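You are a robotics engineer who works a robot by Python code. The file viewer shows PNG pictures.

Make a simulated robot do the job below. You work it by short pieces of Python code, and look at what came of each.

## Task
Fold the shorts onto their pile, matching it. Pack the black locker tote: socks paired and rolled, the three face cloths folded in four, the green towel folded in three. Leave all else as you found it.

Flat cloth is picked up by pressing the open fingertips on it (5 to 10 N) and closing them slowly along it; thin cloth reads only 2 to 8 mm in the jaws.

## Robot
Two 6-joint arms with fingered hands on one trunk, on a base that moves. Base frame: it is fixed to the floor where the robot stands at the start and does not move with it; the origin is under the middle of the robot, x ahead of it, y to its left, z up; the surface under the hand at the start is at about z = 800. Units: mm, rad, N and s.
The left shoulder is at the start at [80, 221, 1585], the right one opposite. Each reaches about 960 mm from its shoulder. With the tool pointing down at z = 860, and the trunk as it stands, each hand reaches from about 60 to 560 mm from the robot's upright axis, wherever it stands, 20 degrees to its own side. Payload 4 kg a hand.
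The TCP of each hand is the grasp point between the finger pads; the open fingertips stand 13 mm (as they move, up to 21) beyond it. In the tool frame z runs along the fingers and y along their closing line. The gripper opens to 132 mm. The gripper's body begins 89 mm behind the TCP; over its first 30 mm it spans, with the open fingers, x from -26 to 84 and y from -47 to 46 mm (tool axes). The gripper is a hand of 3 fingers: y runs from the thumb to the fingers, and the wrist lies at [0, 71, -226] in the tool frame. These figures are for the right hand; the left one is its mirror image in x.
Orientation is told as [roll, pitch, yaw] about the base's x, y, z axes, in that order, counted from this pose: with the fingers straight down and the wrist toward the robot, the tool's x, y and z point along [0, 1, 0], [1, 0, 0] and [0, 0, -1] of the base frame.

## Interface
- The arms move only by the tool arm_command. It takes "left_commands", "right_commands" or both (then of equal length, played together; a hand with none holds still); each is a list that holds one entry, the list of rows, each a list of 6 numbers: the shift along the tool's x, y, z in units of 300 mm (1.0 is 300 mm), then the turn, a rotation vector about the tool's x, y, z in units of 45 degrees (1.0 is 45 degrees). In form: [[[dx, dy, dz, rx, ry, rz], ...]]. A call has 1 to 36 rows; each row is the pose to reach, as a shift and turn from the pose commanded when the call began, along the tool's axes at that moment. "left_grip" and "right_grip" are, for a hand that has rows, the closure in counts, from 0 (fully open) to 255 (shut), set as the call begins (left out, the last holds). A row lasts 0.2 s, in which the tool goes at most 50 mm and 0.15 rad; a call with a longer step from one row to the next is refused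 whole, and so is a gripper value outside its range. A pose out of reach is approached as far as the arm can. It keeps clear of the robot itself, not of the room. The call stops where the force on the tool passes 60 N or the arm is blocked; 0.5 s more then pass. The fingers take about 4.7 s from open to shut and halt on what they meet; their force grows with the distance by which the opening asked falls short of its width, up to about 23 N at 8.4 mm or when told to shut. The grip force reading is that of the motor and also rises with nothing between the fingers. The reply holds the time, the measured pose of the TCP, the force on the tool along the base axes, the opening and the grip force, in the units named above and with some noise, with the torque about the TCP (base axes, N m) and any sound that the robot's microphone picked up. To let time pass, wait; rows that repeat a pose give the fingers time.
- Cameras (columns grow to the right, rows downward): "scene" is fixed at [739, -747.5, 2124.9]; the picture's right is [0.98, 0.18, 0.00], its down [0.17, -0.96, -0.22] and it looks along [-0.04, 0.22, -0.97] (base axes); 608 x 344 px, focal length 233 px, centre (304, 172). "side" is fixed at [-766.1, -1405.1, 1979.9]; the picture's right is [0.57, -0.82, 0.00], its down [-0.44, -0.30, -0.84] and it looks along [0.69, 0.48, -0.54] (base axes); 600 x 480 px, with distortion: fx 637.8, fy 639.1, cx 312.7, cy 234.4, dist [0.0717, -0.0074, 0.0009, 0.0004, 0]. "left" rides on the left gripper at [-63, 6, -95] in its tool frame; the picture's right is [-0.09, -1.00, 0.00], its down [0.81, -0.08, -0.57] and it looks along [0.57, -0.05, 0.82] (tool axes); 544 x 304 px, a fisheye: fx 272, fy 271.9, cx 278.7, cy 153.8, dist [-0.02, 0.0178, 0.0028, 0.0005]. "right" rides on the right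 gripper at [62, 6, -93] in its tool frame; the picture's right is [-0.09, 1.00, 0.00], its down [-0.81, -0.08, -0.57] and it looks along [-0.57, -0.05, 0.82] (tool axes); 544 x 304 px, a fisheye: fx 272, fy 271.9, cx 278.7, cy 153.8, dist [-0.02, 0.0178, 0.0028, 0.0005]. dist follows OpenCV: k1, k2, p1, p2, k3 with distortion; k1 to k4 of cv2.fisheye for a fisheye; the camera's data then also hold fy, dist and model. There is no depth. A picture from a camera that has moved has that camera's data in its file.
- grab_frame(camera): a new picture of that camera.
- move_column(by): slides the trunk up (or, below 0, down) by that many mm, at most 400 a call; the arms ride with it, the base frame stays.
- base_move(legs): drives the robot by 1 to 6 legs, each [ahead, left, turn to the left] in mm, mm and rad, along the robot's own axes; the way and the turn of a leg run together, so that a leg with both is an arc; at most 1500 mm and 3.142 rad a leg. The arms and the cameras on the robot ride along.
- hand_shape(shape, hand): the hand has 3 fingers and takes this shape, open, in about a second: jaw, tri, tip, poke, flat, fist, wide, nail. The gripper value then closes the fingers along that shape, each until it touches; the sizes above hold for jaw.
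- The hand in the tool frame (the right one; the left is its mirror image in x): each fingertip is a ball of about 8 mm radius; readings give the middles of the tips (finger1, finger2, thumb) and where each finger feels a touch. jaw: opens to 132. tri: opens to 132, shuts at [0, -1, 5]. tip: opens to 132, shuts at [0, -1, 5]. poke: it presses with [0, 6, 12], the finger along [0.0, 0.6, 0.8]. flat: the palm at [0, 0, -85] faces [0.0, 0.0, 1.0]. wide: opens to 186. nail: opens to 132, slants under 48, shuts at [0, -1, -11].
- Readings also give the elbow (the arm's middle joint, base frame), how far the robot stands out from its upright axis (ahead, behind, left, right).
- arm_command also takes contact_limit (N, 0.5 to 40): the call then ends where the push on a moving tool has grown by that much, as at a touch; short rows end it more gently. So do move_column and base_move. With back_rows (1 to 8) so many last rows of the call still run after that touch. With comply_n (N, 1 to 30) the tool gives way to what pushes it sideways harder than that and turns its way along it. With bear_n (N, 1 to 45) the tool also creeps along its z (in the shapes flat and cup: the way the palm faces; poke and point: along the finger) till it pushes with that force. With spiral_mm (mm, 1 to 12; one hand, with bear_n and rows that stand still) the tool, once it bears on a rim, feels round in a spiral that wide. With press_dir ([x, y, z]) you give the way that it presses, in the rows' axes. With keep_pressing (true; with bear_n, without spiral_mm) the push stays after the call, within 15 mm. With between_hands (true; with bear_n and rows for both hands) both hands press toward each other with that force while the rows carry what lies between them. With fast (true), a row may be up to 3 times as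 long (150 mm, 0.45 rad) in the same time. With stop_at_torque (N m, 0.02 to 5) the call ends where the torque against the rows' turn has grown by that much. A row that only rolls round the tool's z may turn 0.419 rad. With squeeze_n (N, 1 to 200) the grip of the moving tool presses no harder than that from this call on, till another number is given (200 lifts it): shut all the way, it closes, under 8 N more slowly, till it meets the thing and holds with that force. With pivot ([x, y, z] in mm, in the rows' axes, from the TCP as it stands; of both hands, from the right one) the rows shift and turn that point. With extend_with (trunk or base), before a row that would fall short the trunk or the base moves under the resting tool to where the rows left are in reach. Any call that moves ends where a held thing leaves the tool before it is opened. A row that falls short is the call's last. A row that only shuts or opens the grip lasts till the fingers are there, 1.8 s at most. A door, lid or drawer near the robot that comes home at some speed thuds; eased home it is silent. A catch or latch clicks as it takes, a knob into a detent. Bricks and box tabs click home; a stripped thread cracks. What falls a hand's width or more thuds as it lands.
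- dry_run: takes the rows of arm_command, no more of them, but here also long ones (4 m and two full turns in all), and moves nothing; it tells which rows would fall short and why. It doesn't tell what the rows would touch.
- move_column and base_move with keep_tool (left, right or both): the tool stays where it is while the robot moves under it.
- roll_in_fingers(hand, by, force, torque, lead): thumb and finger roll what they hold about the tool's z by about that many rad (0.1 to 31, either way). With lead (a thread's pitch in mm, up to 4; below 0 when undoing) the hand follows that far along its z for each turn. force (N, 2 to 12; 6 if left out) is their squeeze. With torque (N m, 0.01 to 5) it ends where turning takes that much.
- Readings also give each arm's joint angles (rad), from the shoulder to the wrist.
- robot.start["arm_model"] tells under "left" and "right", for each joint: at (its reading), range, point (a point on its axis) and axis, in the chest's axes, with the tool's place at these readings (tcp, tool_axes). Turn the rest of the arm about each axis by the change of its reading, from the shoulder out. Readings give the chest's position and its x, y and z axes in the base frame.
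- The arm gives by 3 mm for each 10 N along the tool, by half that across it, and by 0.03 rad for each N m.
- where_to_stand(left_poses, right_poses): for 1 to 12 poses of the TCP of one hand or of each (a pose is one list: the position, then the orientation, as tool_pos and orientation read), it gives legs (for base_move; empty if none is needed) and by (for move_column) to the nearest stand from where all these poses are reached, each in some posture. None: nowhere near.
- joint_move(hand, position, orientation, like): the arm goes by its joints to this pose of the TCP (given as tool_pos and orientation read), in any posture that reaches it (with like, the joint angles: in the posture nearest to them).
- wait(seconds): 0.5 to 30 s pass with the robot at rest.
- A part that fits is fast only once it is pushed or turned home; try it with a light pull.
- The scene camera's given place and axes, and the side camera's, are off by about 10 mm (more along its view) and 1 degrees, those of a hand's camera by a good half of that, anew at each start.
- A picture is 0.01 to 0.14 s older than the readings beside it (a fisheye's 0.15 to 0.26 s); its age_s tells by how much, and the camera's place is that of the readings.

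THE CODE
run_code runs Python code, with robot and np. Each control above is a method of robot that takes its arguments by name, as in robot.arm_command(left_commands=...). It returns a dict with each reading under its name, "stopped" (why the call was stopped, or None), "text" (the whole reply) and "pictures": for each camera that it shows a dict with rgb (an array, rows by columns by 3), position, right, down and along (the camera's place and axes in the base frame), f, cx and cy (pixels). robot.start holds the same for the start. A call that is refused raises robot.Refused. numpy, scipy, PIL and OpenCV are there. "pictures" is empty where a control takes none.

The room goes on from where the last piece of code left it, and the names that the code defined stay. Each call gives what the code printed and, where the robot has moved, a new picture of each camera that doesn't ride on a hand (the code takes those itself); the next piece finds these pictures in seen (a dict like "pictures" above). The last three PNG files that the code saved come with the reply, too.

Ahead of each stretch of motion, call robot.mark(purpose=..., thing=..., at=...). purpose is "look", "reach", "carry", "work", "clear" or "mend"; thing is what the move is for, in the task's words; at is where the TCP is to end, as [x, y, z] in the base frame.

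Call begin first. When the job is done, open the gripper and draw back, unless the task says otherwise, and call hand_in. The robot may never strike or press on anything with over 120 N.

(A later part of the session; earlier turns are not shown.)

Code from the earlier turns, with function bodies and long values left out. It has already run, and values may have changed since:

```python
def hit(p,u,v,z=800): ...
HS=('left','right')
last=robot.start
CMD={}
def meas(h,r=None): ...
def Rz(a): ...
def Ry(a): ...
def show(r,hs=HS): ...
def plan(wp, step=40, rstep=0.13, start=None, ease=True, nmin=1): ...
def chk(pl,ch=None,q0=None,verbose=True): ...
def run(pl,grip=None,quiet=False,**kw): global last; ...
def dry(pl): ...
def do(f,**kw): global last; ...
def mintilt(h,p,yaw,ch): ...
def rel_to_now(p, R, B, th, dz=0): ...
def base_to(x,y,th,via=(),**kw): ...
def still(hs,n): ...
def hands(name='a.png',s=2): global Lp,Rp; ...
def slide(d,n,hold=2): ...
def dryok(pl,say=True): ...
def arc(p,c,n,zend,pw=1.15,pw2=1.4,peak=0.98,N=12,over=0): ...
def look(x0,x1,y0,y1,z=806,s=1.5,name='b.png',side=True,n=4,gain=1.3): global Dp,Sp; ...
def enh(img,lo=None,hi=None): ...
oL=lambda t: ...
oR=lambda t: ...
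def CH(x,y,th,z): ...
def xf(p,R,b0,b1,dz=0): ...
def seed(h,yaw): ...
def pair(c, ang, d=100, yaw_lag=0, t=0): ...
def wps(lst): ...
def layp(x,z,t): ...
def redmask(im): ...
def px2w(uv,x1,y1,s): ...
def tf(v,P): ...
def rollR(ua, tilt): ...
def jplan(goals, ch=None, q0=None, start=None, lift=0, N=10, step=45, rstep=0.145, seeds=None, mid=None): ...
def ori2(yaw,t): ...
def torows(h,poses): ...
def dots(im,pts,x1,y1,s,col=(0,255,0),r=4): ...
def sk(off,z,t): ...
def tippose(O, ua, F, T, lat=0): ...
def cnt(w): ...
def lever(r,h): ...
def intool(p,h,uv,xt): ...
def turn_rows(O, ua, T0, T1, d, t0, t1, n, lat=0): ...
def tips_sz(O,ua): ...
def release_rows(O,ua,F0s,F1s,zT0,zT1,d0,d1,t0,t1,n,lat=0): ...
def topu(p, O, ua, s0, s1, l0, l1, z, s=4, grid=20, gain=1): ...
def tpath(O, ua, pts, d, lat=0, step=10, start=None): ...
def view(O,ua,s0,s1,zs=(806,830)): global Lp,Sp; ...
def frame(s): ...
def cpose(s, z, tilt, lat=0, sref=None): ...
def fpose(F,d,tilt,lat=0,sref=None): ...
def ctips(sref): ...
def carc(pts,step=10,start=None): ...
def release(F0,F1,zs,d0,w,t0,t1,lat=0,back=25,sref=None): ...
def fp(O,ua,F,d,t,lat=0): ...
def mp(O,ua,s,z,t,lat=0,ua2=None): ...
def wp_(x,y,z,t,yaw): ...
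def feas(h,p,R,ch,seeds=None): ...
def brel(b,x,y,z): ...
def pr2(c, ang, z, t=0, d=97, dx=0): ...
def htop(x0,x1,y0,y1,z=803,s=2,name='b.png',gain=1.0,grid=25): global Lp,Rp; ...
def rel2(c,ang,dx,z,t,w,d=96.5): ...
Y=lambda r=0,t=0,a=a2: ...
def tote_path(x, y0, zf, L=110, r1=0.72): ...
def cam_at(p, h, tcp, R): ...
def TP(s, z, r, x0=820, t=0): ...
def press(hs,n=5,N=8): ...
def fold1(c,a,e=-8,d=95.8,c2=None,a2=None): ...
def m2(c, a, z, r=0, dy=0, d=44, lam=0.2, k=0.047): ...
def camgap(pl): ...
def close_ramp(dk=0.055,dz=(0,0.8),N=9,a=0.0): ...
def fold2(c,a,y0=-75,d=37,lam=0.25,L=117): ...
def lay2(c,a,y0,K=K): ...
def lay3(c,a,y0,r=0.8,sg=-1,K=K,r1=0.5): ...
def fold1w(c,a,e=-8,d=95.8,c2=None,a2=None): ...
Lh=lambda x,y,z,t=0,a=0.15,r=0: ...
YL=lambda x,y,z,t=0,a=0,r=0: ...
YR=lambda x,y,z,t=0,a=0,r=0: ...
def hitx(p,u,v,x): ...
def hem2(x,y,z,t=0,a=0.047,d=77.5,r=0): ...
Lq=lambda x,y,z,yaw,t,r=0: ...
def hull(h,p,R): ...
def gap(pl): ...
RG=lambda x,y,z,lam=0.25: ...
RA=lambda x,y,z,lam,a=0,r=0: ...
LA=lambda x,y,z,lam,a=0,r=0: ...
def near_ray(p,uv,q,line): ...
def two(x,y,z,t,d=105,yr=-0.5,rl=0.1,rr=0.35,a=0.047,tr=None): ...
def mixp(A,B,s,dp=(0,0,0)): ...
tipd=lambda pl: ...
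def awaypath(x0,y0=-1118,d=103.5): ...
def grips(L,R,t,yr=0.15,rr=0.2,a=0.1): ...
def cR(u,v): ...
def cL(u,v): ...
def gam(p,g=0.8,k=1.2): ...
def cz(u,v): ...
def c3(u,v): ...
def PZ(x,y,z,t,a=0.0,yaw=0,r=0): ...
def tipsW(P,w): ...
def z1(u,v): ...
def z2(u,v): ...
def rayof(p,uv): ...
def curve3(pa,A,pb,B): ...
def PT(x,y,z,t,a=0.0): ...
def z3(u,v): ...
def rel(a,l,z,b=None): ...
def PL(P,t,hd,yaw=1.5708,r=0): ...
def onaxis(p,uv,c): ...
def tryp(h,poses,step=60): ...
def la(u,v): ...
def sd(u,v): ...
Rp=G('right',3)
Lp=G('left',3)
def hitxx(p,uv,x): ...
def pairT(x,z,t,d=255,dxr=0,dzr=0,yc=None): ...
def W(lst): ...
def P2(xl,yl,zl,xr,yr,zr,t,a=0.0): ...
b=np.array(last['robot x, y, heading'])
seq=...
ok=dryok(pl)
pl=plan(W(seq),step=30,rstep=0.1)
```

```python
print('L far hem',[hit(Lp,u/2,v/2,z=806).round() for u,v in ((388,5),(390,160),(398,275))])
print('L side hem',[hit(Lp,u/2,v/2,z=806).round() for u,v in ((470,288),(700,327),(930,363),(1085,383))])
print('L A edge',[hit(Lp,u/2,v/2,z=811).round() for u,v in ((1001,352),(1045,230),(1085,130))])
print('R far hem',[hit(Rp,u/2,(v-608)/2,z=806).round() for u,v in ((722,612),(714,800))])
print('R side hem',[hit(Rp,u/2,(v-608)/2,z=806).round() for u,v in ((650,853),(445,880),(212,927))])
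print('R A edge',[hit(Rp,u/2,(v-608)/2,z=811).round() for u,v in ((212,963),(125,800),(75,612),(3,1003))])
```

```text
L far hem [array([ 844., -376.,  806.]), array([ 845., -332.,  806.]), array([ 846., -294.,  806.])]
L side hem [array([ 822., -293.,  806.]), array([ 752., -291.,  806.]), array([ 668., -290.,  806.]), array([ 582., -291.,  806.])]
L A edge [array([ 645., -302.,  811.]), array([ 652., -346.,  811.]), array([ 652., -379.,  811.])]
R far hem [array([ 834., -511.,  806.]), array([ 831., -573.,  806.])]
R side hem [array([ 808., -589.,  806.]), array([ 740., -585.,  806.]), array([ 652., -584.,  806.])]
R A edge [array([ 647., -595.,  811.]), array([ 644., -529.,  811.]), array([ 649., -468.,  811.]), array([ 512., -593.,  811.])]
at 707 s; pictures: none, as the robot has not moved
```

```python
seq=[P2(800,-324,833,784,-562,833,0.07,-0.045),P2(808,-322,820,792,-562,820,0.035,-0.05)]
pl=plan(W(seq),step=12,rstep=0.05,nmin=5)
chk(pl); ok=dryok(pl); print(ok)
if ok:
    robot.mark(purpose="reach",thing="green towel",at=[800,-442,816])
    r=run(pl,grip={h:cnt(37) for h in HS})
    o=press(HS,n=5,N=8)
    show(last)
    hands('h.png',2)
```

```text
left n 5 maxerr [0.03 0.  ] bad [] margins [1.67 1.5  0.41 2.8  0.04 2.87] maxdq 0.17 wrist xmax 871.0 elbow zmin 1171.0 min|q5| 1.77
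right n 5 maxerr [0.01 0.  ] bad [] margins [1.65 1.44 0.7  2.67 0.02 2.67] maxdq 0.13 wrist xmax 855.0 elbow zmin 1156.0 min|q5| 1.87
arms apart min 238 at 1
True
t 709.1 stopped None base [256.3, -479.8, 0.046] chest z 1504.7
  left [809.0, -321.7, 819.0] [0.0, -0.037, -0.052] F [-0.3, 0.3, 0.2] w 37.9 gf 0.0 tips [[-11.8, 26.5, 5.6], [12.5, 25.8, 5.0], [0.1, -27.9, 3.9]]
  right [791.2, -562.1, 819.4] [0.0, -0.037, -0.049] F [0.5, 0.5, 0.1] w 36.2 gf 0.0 tips [[12.6, 26.5, 5.6], [-11.8, 26.4, 7.1], [0.1, -26.5, 3.8]]
   left joints allow a turn about the tool's z of [3.142, -2.967]
   right joints allow a turn about the tool's z of [2.618, -3.316]
left at [809.0, -322.1, 816.9] dF [-1.1  1.6  7.5] lever tool x,y -5 -22
right at [791.6, -561.9, 817.3] dF [-0.1 -0.8  8.9] lever tool x,y 3 -32
t 710.8 stopped None base [256.4, -479.8, 0.046] chest z 1504.8
  left [809.0, -322.1, 816.9] [0.002, -0.033, -0.051] F [-1.4, 1.9, 7.7] w 38.6 gf 0.1 tips [[-11.8, 26.5, 5.6], [12.5, 25.8, 5.0], [0.1, -27.9, 3.9]]
  right [791.6, -561.9, 817.3] [0.0, -0.031, -0.049] F [0.4, -0.3, 9.0] w 37.2 gf 0.0 tips [[11.2, 26.3, 5.2], [-12.4, 26.7, 4.7], [0.1, -26.5, 3.8]]
   left_mean force [-1.1, 0.92, 6.09]
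   right_mean force [0.34, -0.02, 6.19]
   left joints allow a turn about the tool's z of [3.142, -2.967]
   right joints allow a turn about the tool's z of [2.618, -3.316]
at 711 s; pictures: scene, side, h.png
```

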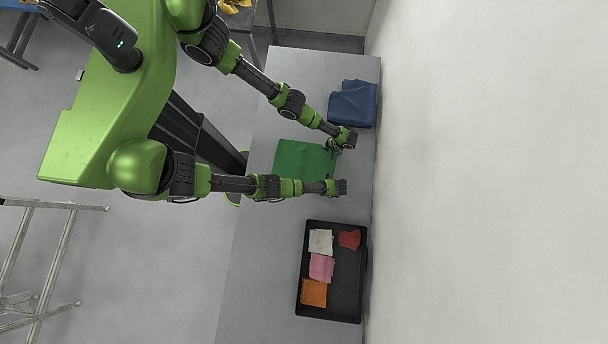

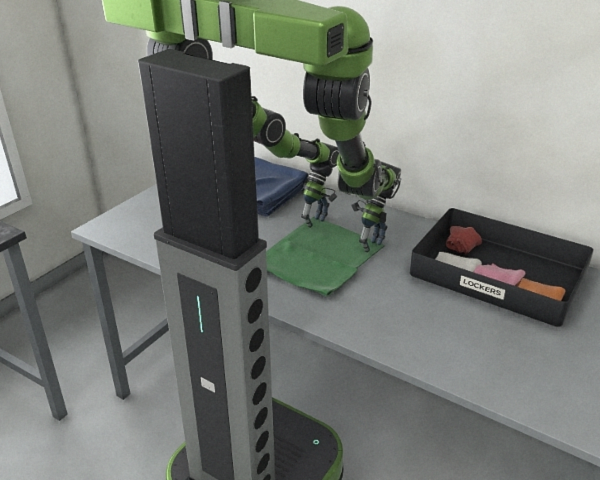

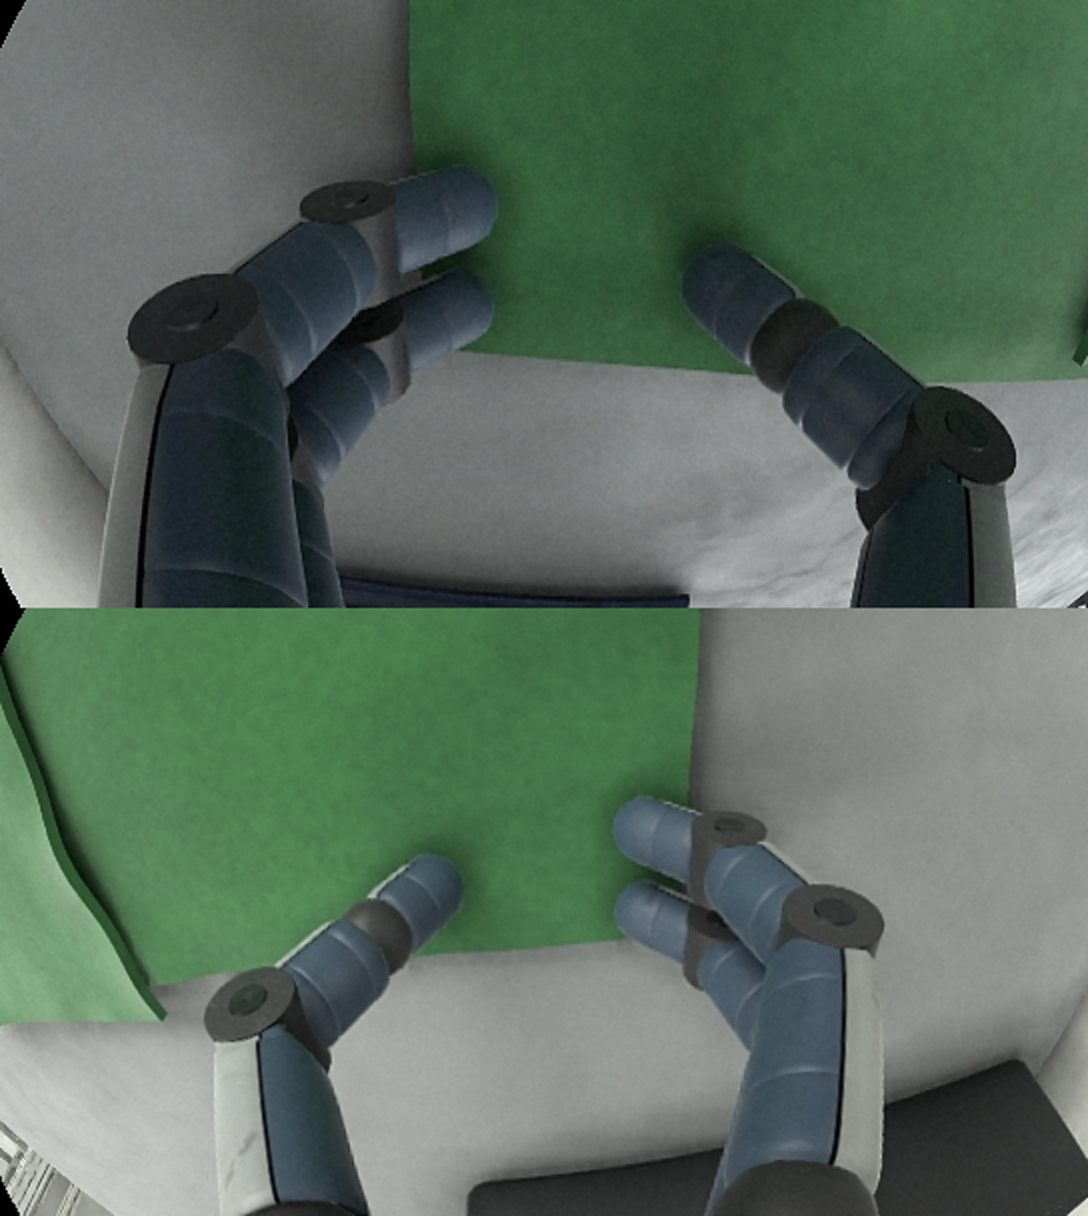

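```python
F0={h:np.array(last[h+'_wrist_force']) for h in HS}; M0={h:np.array(last[h+'_ft_torque']) for h in HS}
a=-0.05
dt={'left':0.024,'right':0.03}
pl={h:[(CMD[h][0]+[0,0,0.5*f],Rz(a)@Ry(dt[h]*f)@Rz(-a)@CMD[h][1]) for f in (0.5,1,1)] for h in HS}
r=run(pl,bear_n=8.5)
for h in HS: print(h,F0[h],M0[h],last[h+'_wrist_force'],last[h+'_ft_torque'])
```

```text
t 711.8 stopped None base [256.4, -479.8, 0.046] chest z 1504.7
  left [809.7, -322.1, 817.3] [-0.002, -0.016, -0.051] F [-0.7, 1.2, 6.7] w 37.0 gf 0.0 tips [[-12.2, 25.8, 5.5], [12.5, 25.8, 5.0], [0.1, -27.9, 3.9]]
  right [792.5, -561.9, 817.0] [-0.003, -0.009, -0.049] F [1.0, -0.1, 6.8] w 37.1 gf 0.1 tips [[11.2, 26.3, 5.2], [-12.1, 26.4, 4.9], [-0.5, -28.9, 3.9]]
   left hand out of reach, approached as far as the arm can row 2 (row 2: the arm is stretched; short by 0.0 mm and 0.0 rad)
   left joints allow a turn about the tool's z of [3.142, -2.967]
   right joints allow a turn about the tool's z of [2.618, -3.316]
left [-1.4  1.9  7.7] [-0.1   0.11 -0.02] [-0.7, 1.2, 6.7] [-0.12, 0.07, 0.0]
right [ 0.4 -0.3  9. ] [-0.05  0.36  0.05] [1.0, -0.1, 6.8] [-0.05, 0.23, 0.04]
at 712 s; pictures: scene, side
```

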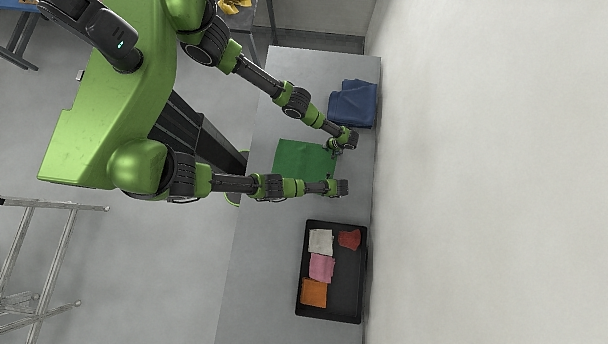

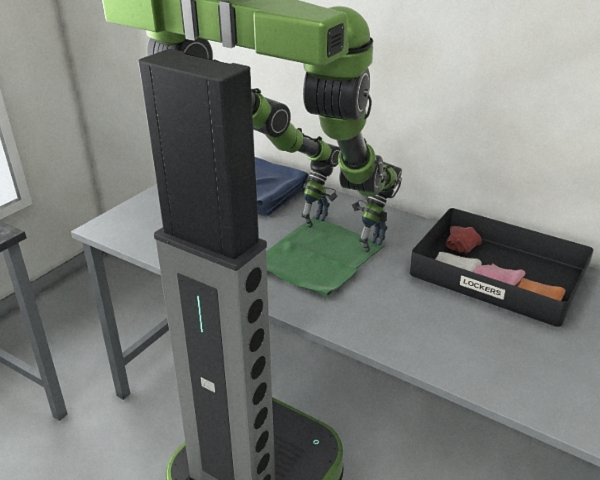

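```python
fr=[0.1,0.3,0.5,0.7,0.9,1,1,1]; ft=[0.4,1,1,1,1,1,1,1]
pl={h:[(CMD[h][0]+np.array([-13*f,0.6*f,-0.3*g]),Rz(a)@Ry(0.018*g)@Rz(-a)@CMD[h][1]) for f,g in zip(fr,ft)] for h in HS}
r=run(pl,grip={h:255 for h in HS},bear_n=9)
hands('h.png',2)
```

```text
t 712.7 stopped None base [256.3, -479.8, 0.046] chest z 1504.8
  left [807.8, -322.4, 817.1] [-0.002, -0.014, -0.051] F [-0.6, 0.7, 7.3] w 18.6 gf 0.1 tips [[-12.7, 16.2, 6.2], [11.8, 18.0, 5.3], [0.1, -18.5, 3.7]]
  right [791.1, -561.8, 816.5] [-0.005, 0.0, -0.049] F [0.2, 0.2, 8.4] w 22.7 gf 0.1 tips [[11.9, 19.1, 5.4], [-12.5, 18.2, 4.9], [0.2, -19.0, 4.8]]
   left hand out of reach, approached as far as the arm can row 1 (row 1: the arm is stretched; short by 0.0 mm and 0.0 rad)
   left joints allow a turn about the tool's z of [0.524, -0.349]
   right joints allow a turn about the tool's z of [2.618, -3.316]
at 713 s; pictures: scene, side, h.png
```

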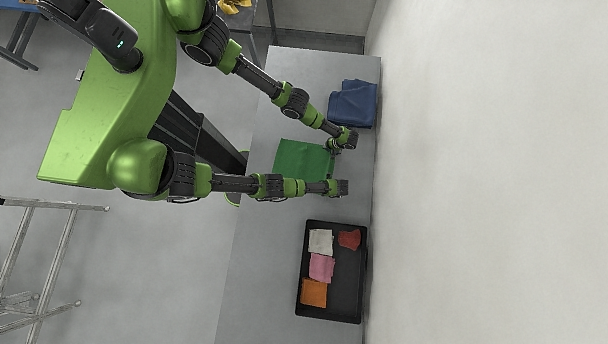

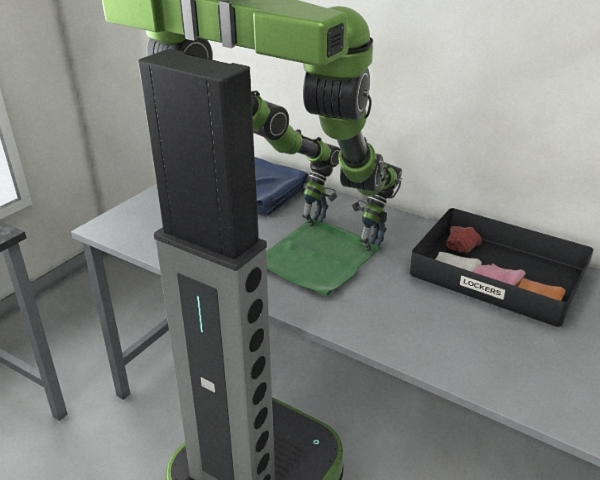

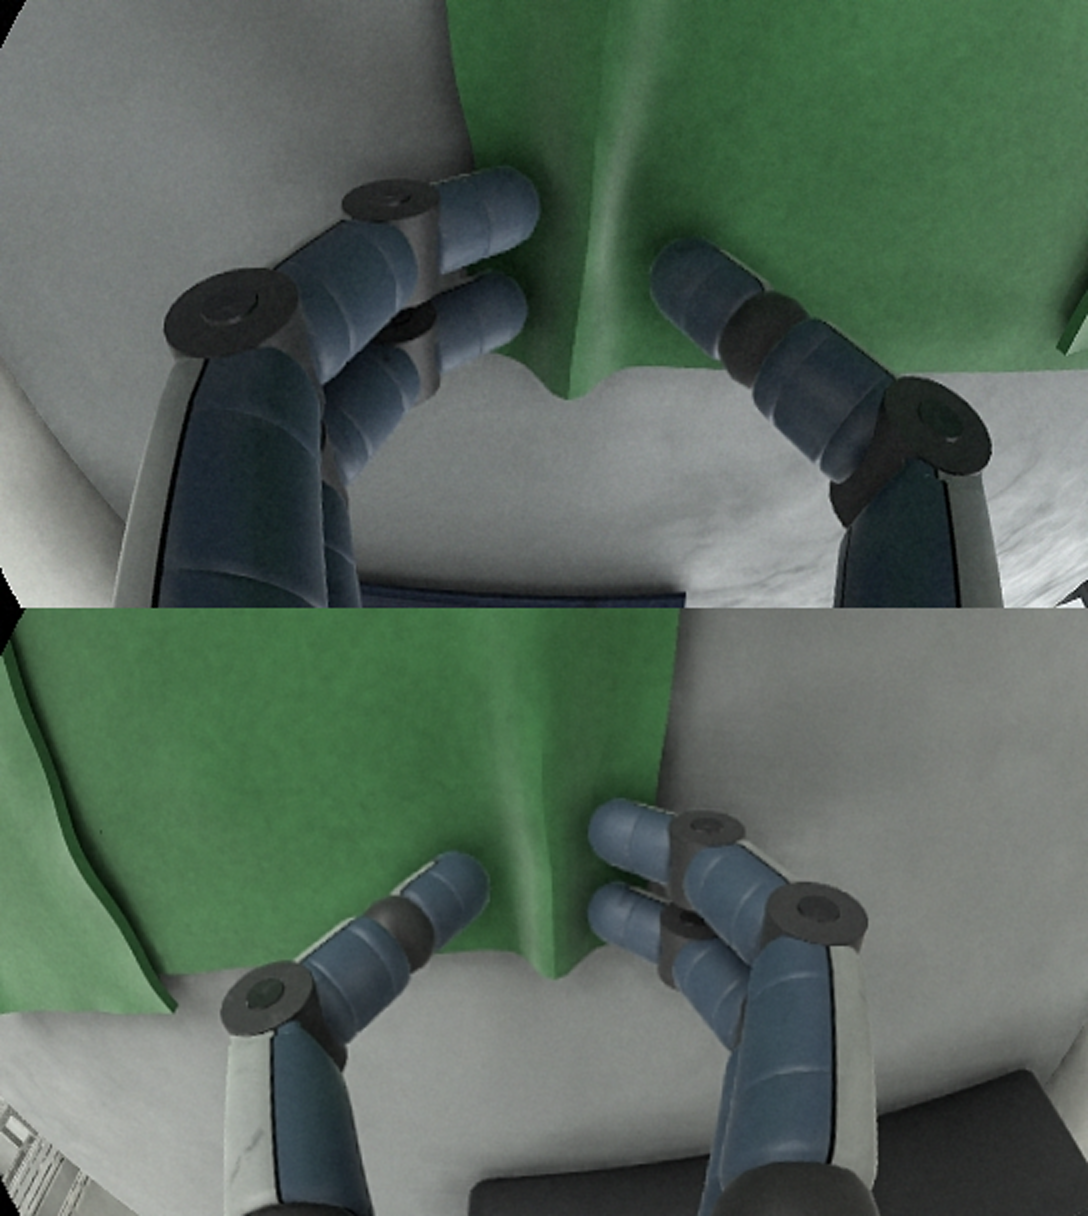

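```python
print({h:(CMD[h][0].round(1),meas(h)[0]) for h in HS})
pl={h:[(CMD[h][0]+np.array([-2*min(1,(i+1)/2),0,0]),CMD[h][1]) for i in range(4)] for h in HS}
r=run(pl,grip={h:255 for h in HS})
hands('h.png',2)
look(400,950,-720,-180,z=812,s=1.8,side=False,n=4)
```

```text
{'left': (array([ 807.8, -322.4,  814.9]), array([ 807.8, -322.4,  817.1])), 'right': (array([ 791.1, -561.8,  814. ]), array([ 791.1, -561.8,  816.5]))}
t 715.5 stopped None base [256.4, -479.8, 0.046] chest z 1505.1
  left [807.8, -322.4, 816.4] [-0.003, -0.016, -0.051] F [1.7, -0.3, 6.7] w 0.5 gf 22.7 tips [[-11.9, 2.4, 4.8], [11.6, 3.0, 4.6], [0.4, -11.9, 2.8]]
  right [790.6, -561.3, 816.1] [-0.004, -0.004, -0.051] F [3.0, 1.2, 5.8] w 1.6 gf 23.4 tips [[12.1, 5.6, 5.7], [-11.9, 5.0, 4.1], [0.0, -10.4, 3.6]]
   left_mean force [1.69, -0.65, 6.97]
   right_mean force [2.99, 1.55, 5.87]
   left joints allow a turn about the tool's z of [3.142, -2.967]
   right joints allow a turn about the tool's z of [2.618, -3.316]
at 716 s; pictures: scene, side, h.png, b.png
```

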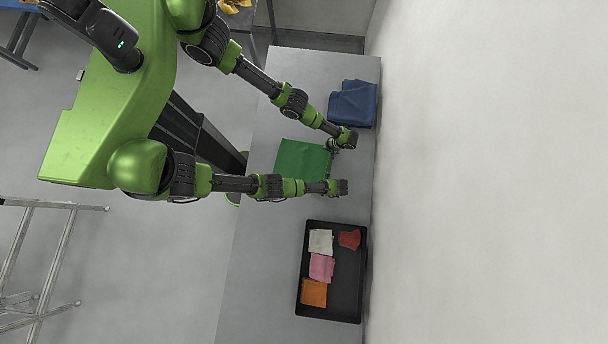

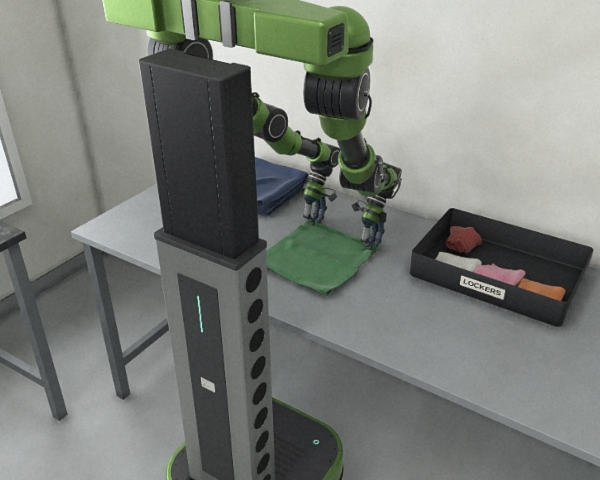

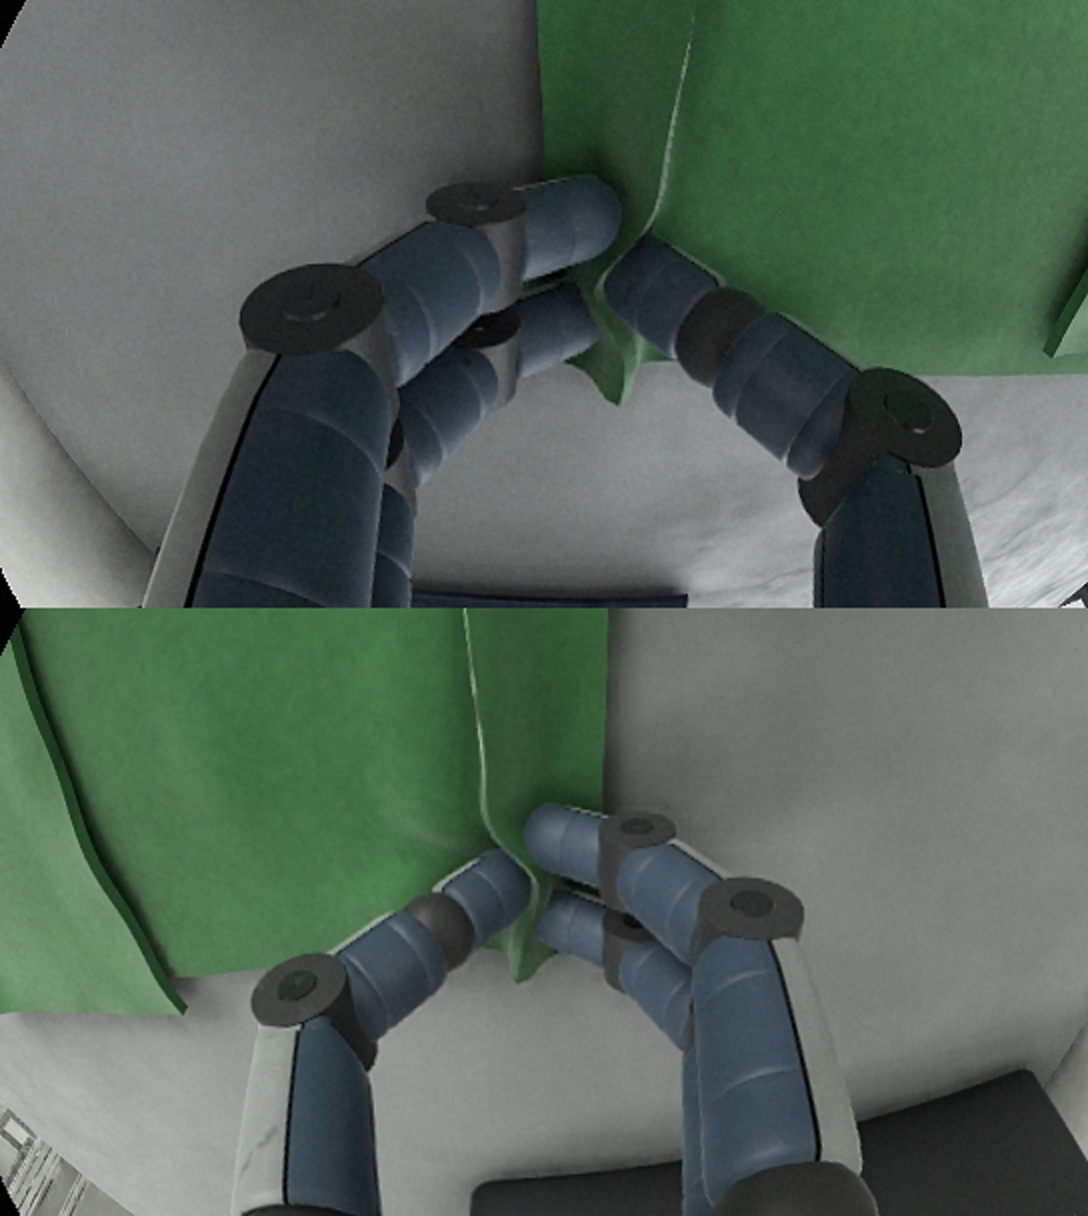

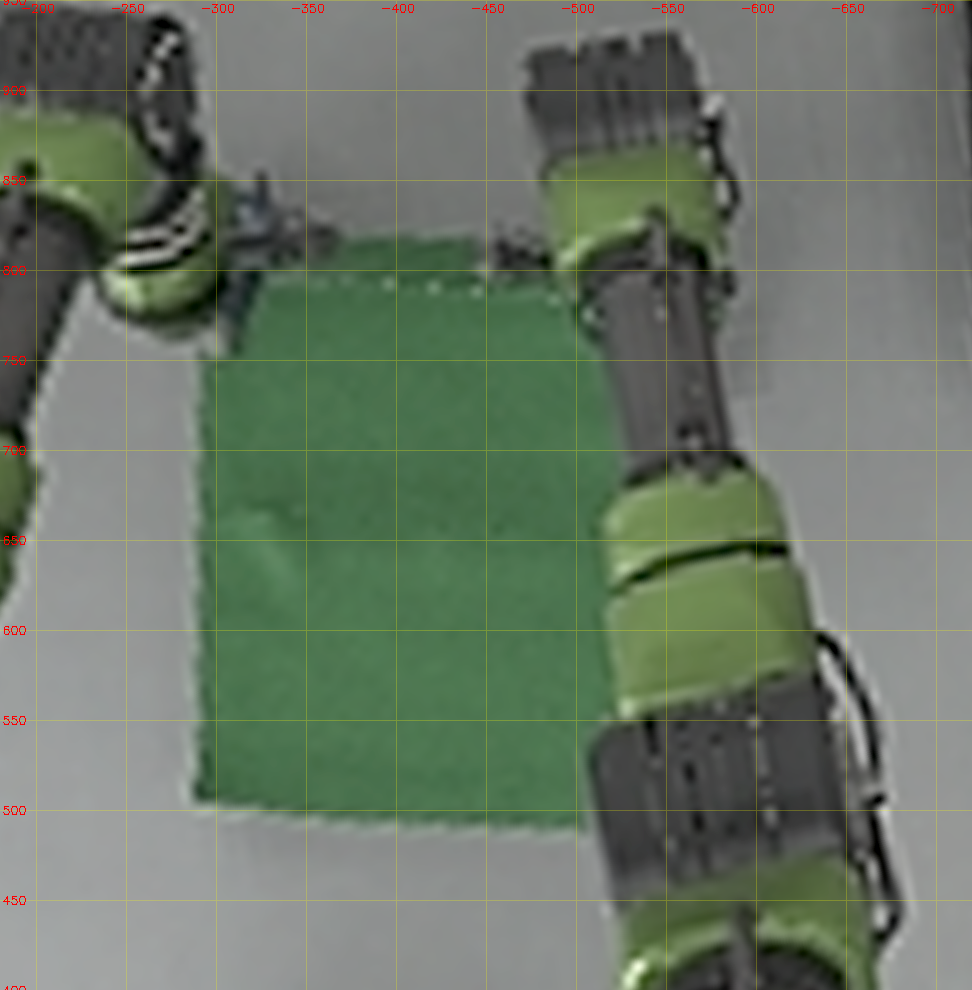

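```python
def F2(x,z,t): return P2(x+8,-321.5,z,x-8,-560.5,z,t,-0.05)
seq=[F2(792,848,0.14),F2(760,892,0.38),F2(700,918,0.56),F2(635,903,0.66),F2(586,866,0.72),F2(568,851,0.74)]
pl=plan(W(seq),step=20,rstep=0.1)
chk(pl); ok=dryok(pl); print(ok,gap(pl).min())
if ok:
    robot.mark(purpose="work",thing="green towel",at=[568,-441,851])
    r=run(pl)
    hands('h.png',2)
    look(400,950,-720,-180,z=818,s=1.8,side=False,n=4)
```

```text
left n 17 maxerr [0.02 0.  ] bad [] margins [1.43 0.6  0.51 2.81 0.03 2.66] maxdq 0.35 wrist xmax 867.0 elbow zmin 1128.0 min|q5| 1.35
right n 17 maxerr [0.02 0.  ] bad [] margins [1.04 0.64 0.57 2.67 0.03 2.07] maxdq 0.26 wrist xmax 851.0 elbow zmin 1129.0 min|q5| 1.38
arms apart min 240 at 2
True 72.0
t 719.5 stopped None base [256.4, -479.8, 0.046] chest z 1505.1
  left [573.5, -320.9, 846.8] [0.002, -0.757, -0.049] F [-0.3, -2.3, -2.3] w 0.0 gf 22.8 tips [[-11.4, 4.0, 5.3], [11.6, 3.0, 4.6], [-0.2, -9.9, 2.5]]
  right [557.9, -560.8, 848.7] [0.0, -0.75, -0.047] F [0.9, 1.0, -2.0] w 1.8 gf 23.1 tips [[12.1, 5.6, 5.7], [-11.9, 5.0, 4.1], [-0.2, -8.4, 1.9]]
   left joints allow a turn about the tool's z of [3.491, -2.269]
   right joints allow a turn about the tool's z of [1.396, -4.363]
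at 720 s; pictures: scene, side, h.png, b.png
```

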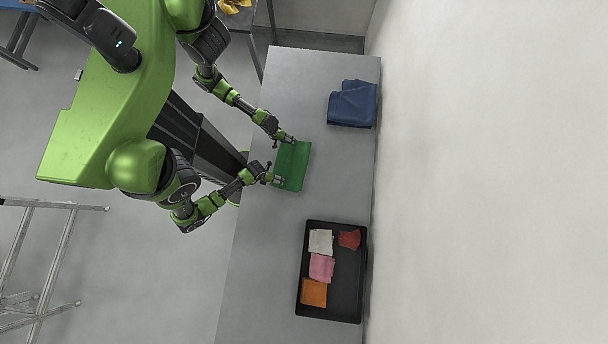

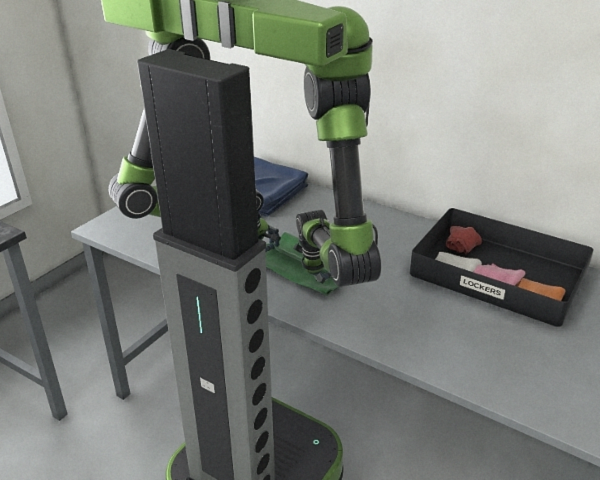

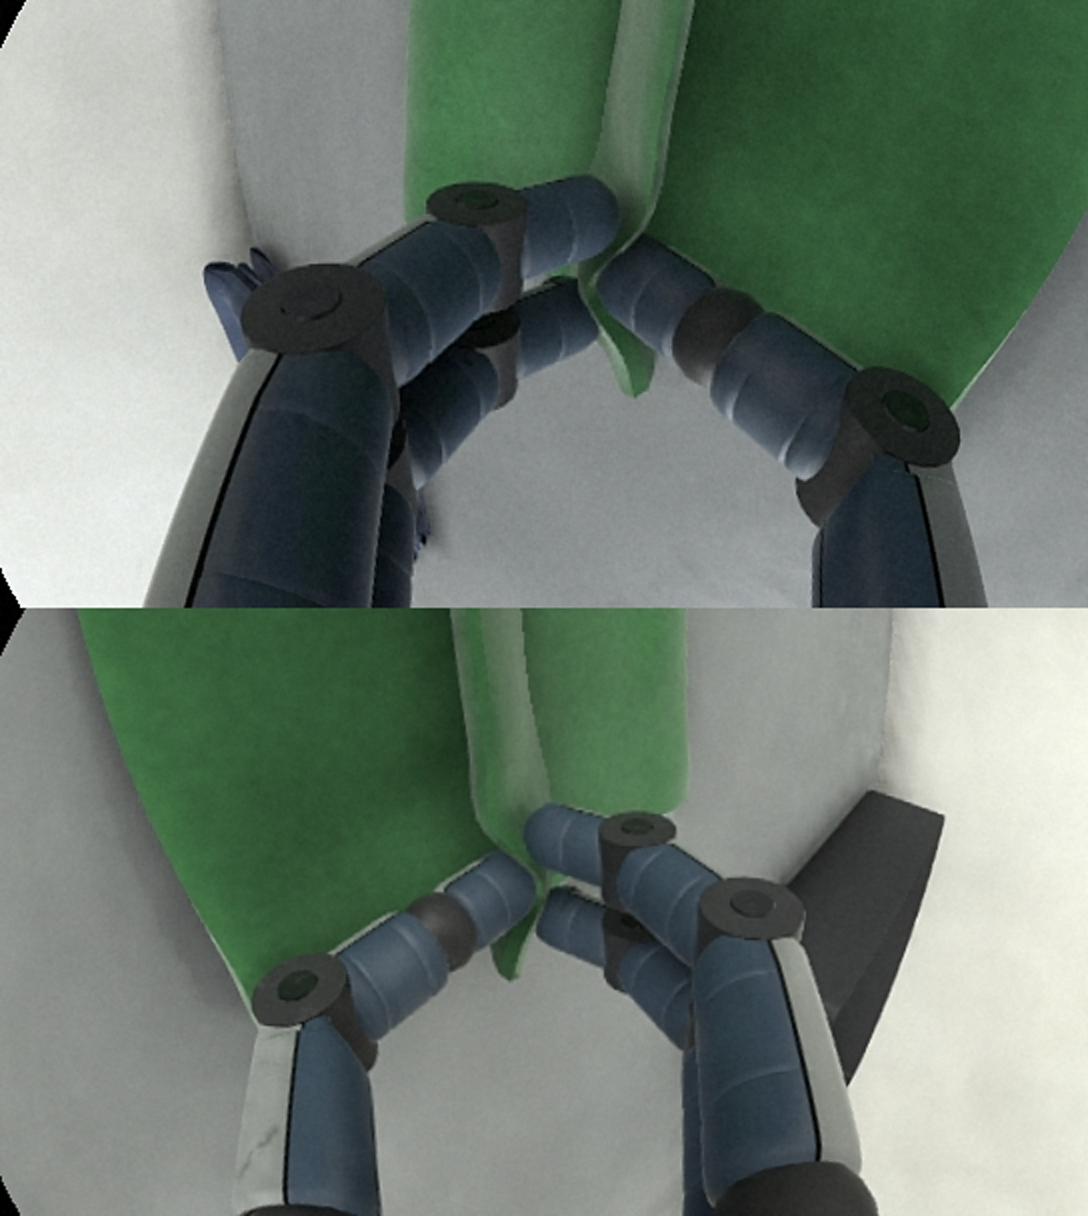

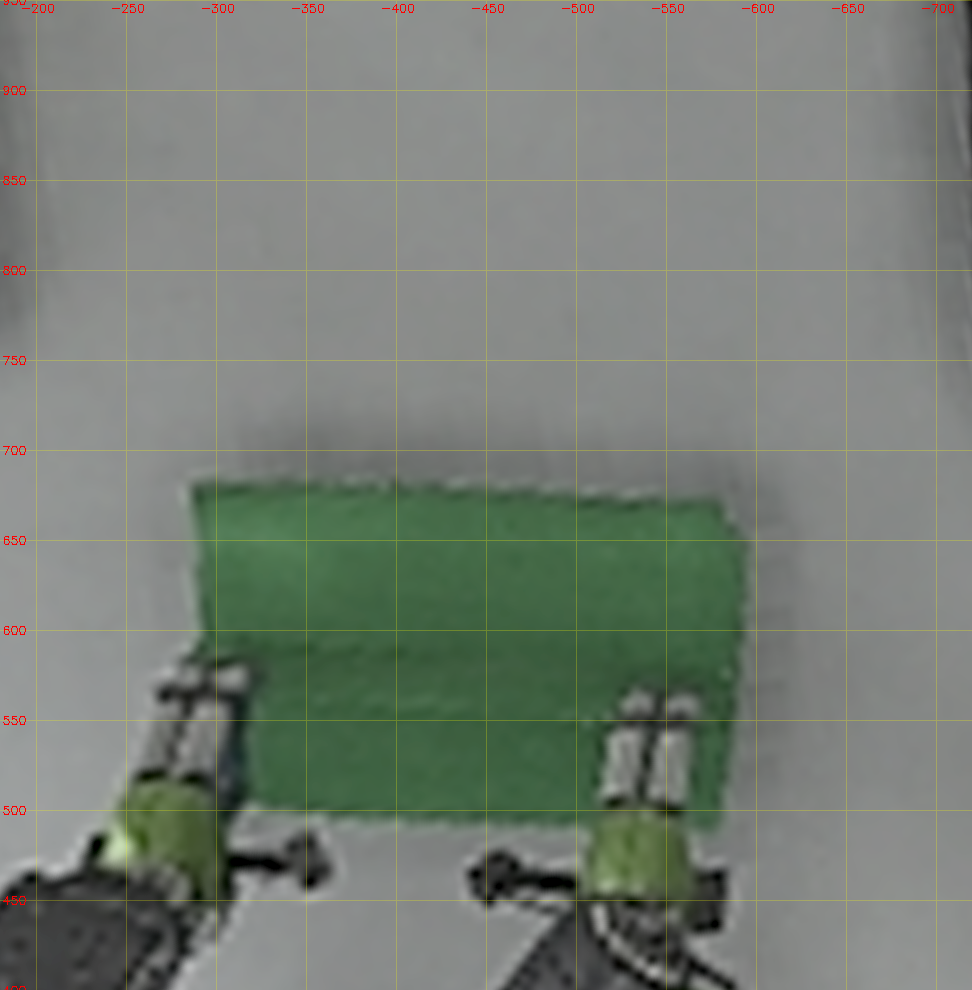

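```python
for cz_ in (1505,1545):
    ch=CH(48,-489,0.046,cz_)
    print(cz_,[feas(h,*PZ(x,y,z,t,0.05),ch)[0] for h,x,y,z,t in (('left',310,-345,810,1.0),('right',322,-555,810,1.0),('left',265,-345,815,1.0),('right',277,-555,815,1.0),('left',450,-345,1090,1.15),('right',460,-555,1090,1.15))])
    ch=CH(285,-1035,0.047,cz_)
    print('  tote',[feas(h,*PZ(x,y,z,t,0.047),ch)[0] for h,x,y,z,t in (('left',1000,-900,1085,1.3),('right',1010,-1110,1085,1.3),('left',1000,-900,990,1.15),('left',900,-900,865,0.85),('right',910,-1110,865,0.85))])
```

```text
1505 [(0.0, -0.53, 1), (0.0, -0.6, 0), (0.0, -0.27, 0), (0.0, -0.3, 0), (0.0, -0.12, 2), (0.0, -0.17, 2)]
  tote [(0.0, -0.72, 4), (0.0, -0.72, 4), (0.0, -0.79, 4), (0.0, -0.7, 4), (0.0, -0.7, 4)]
1545 [(0.0, -0.59, 1), (0.0, -0.6, 0), (0.0, -0.27, 0), (0.0, -0.3, 0), (0.0, -0.23, 2), (0.0, -0.27, 2)]
  tote [(0.0, -0.83, 4), (0.0, -0.84, 4), (0.0, -0.91, 4), (0.0, -0.83, 4), (0.0, -0.83, 4)]
at 720 s; pictures: none, as the robot has not moved
```

```python
D=np.array([207,9.5,0])
def P2s(xl,yl,zl,xr,yr,zr,t,a=0.05):
    q=P2(xl,yl,zl,xr,yr,zr,t,a); return {h:(q[h][0]+D,q[h][1]) for h in HS}
seq=[P2s(290,-335,865,302,-565,865,0.85),P2s(245,-345,850,257,-560,850,0.95),P2s(255,-345,818,267,-560,818,1.0),P2s(310,-345,810,322,-555,810,1.0),P2s(330,-345,880,342,-555,880,1.0),P2s(420,-340,1000,432,-550,1000,1.1),P2s(520,-335,1085,532,-545,1085,1.2)]
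pl=plan(W(seq),step=35,rstep=0.12)
chk(pl); print(dryok(pl),gap(pl).min())
```

```text
left n 18 maxerr [0.03 0.  ] bad [] margins [0.1  0.41 0.25 2.53 0.52 1.12] maxdq 0.52 wrist xmax 543.0 elbow zmin 1141.0 min|q5| 1.01
right n 18 maxerr [0.02 0.  ] bad [] margins [0.18 0.53 0.31 2.54 0.47 1.23] maxdq 0.33 wrist xmax 555.0 elbow zmin 1135.0 min|q5| 1.1
arms apart min 210 at 7
True 42.0
at 720 s; pictures: scene, side
```

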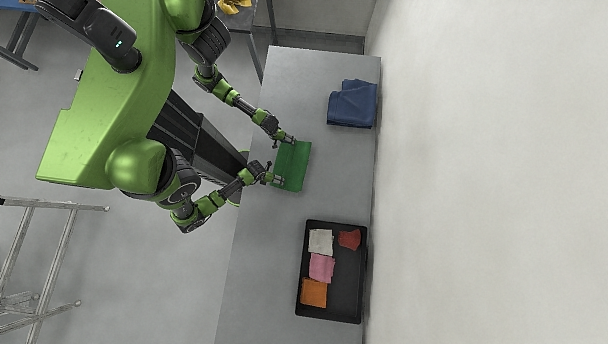

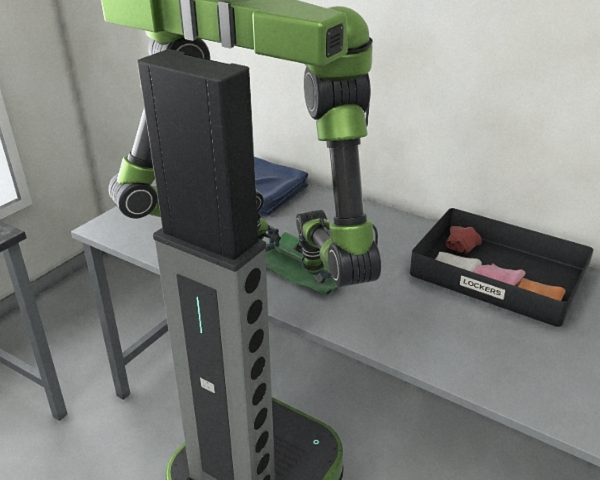

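```python
robot.mark(purpose="work",thing="green towel",at=[360,-450,826])
F0={h:np.array(last[h+'_wrist_force']) for h in HS}
g=P2(574,-321,829,558,-560.5,829,0.70,-0.05)
pl=plan(W([g]),step=6,rstep=0.02,ease=False)
r=run(pl,contact_limit=4)
for h in HS: print(h,np.array(last[h+'_wrist_force'])-F0[h])
hands('h.png',2)
```

```text
t 720.9 stopped None base [256.3, -479.8, 0.046] chest z 1505.2
  left [571.4, -320.9, 826.3] [-0.005, -0.719, -0.044] F [-1.7, -1.6, 0.8] w 0.0 gf 23.0 tips [[-11.4, 4.0, 5.3], [12.4, 4.4, 5.2], [-0.2, -9.9, 2.5]]
  right [555.6, -560.1, 827.1] [0.002, -0.714, -0.051] F [-0.7, 0.9, 0.5] w 1.9 gf 23.1 tips [[12.1, 5.6, 5.7], [-12.1, 4.8, 5.8], [-0.2, -8.4, 1.9]]
   left joints allow a turn about the tool's z of [3.491, -2.269]
   right joints allow a turn about the tool's z of [1.396, -4.363]
left [-1.4  0.7  3.1]
right [-1.6 -0.1  2.5]
at 721 s; pictures: scene, side, h.png
```

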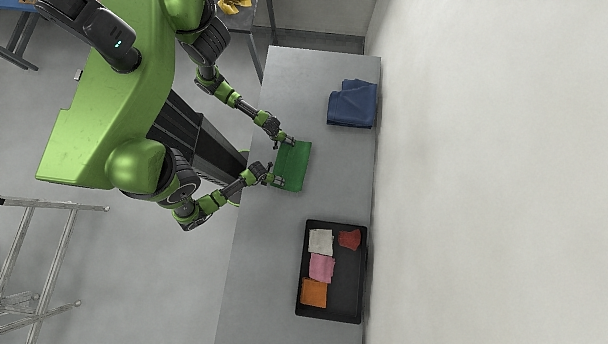

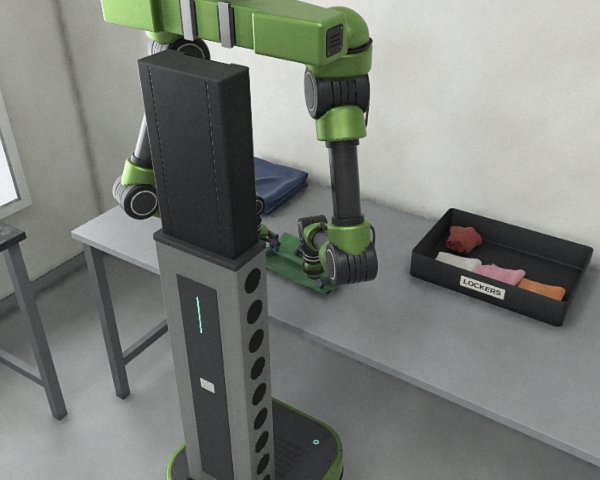

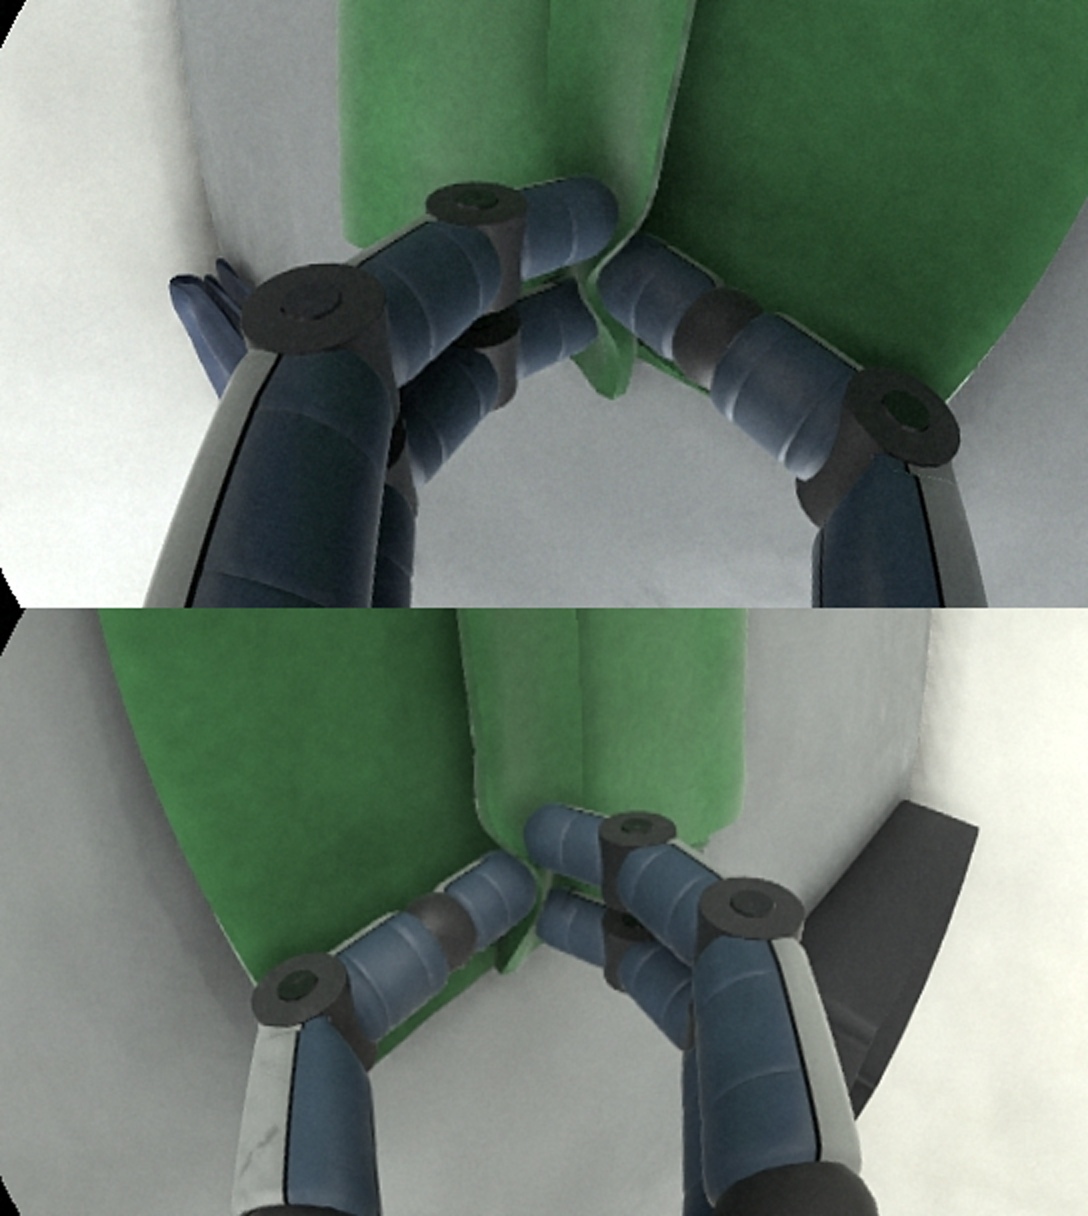

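```python
robot.mark(purpose="carry",thing="green towel",at=[362,-450,827])
do(robot.base_move,legs=[[-200,0,0]])
for h in HS: print(h,np.array(last[h+'_wrist_force'])-F0[h])
hands('h.png',2)
look(200,750,-720,-180,z=812,s=1.8,side=False,n=4)
```

```text
t 723.0 stopped None base [55.1, -489.4, 0.042] chest z 1505.1
  left [373.0, -331.6, 826.3] [-0.005, -0.719, -0.047] F [0.2, -2.2, -0.1] w 0.0 gf 23.1 tips [[-11.4, 4.0, 5.3], [12.4, 4.4, 5.2], [-0.2, -9.9, 2.5]]
  right [356.1, -571.0, 827.3] [0.002, -0.714, -0.054] F [0.9, 0.9, -0.7] w 1.8 gf 23.3 tips [[12.1, 5.6, 5.7], [-12.1, 4.8, 5.8], [-0.2, -8.4, 1.9]]
left [0.5 0.1 2.2]
right [ 0.  -0.1  1.3]
at 723 s; pictures: scene, side, h.png, b.png
```

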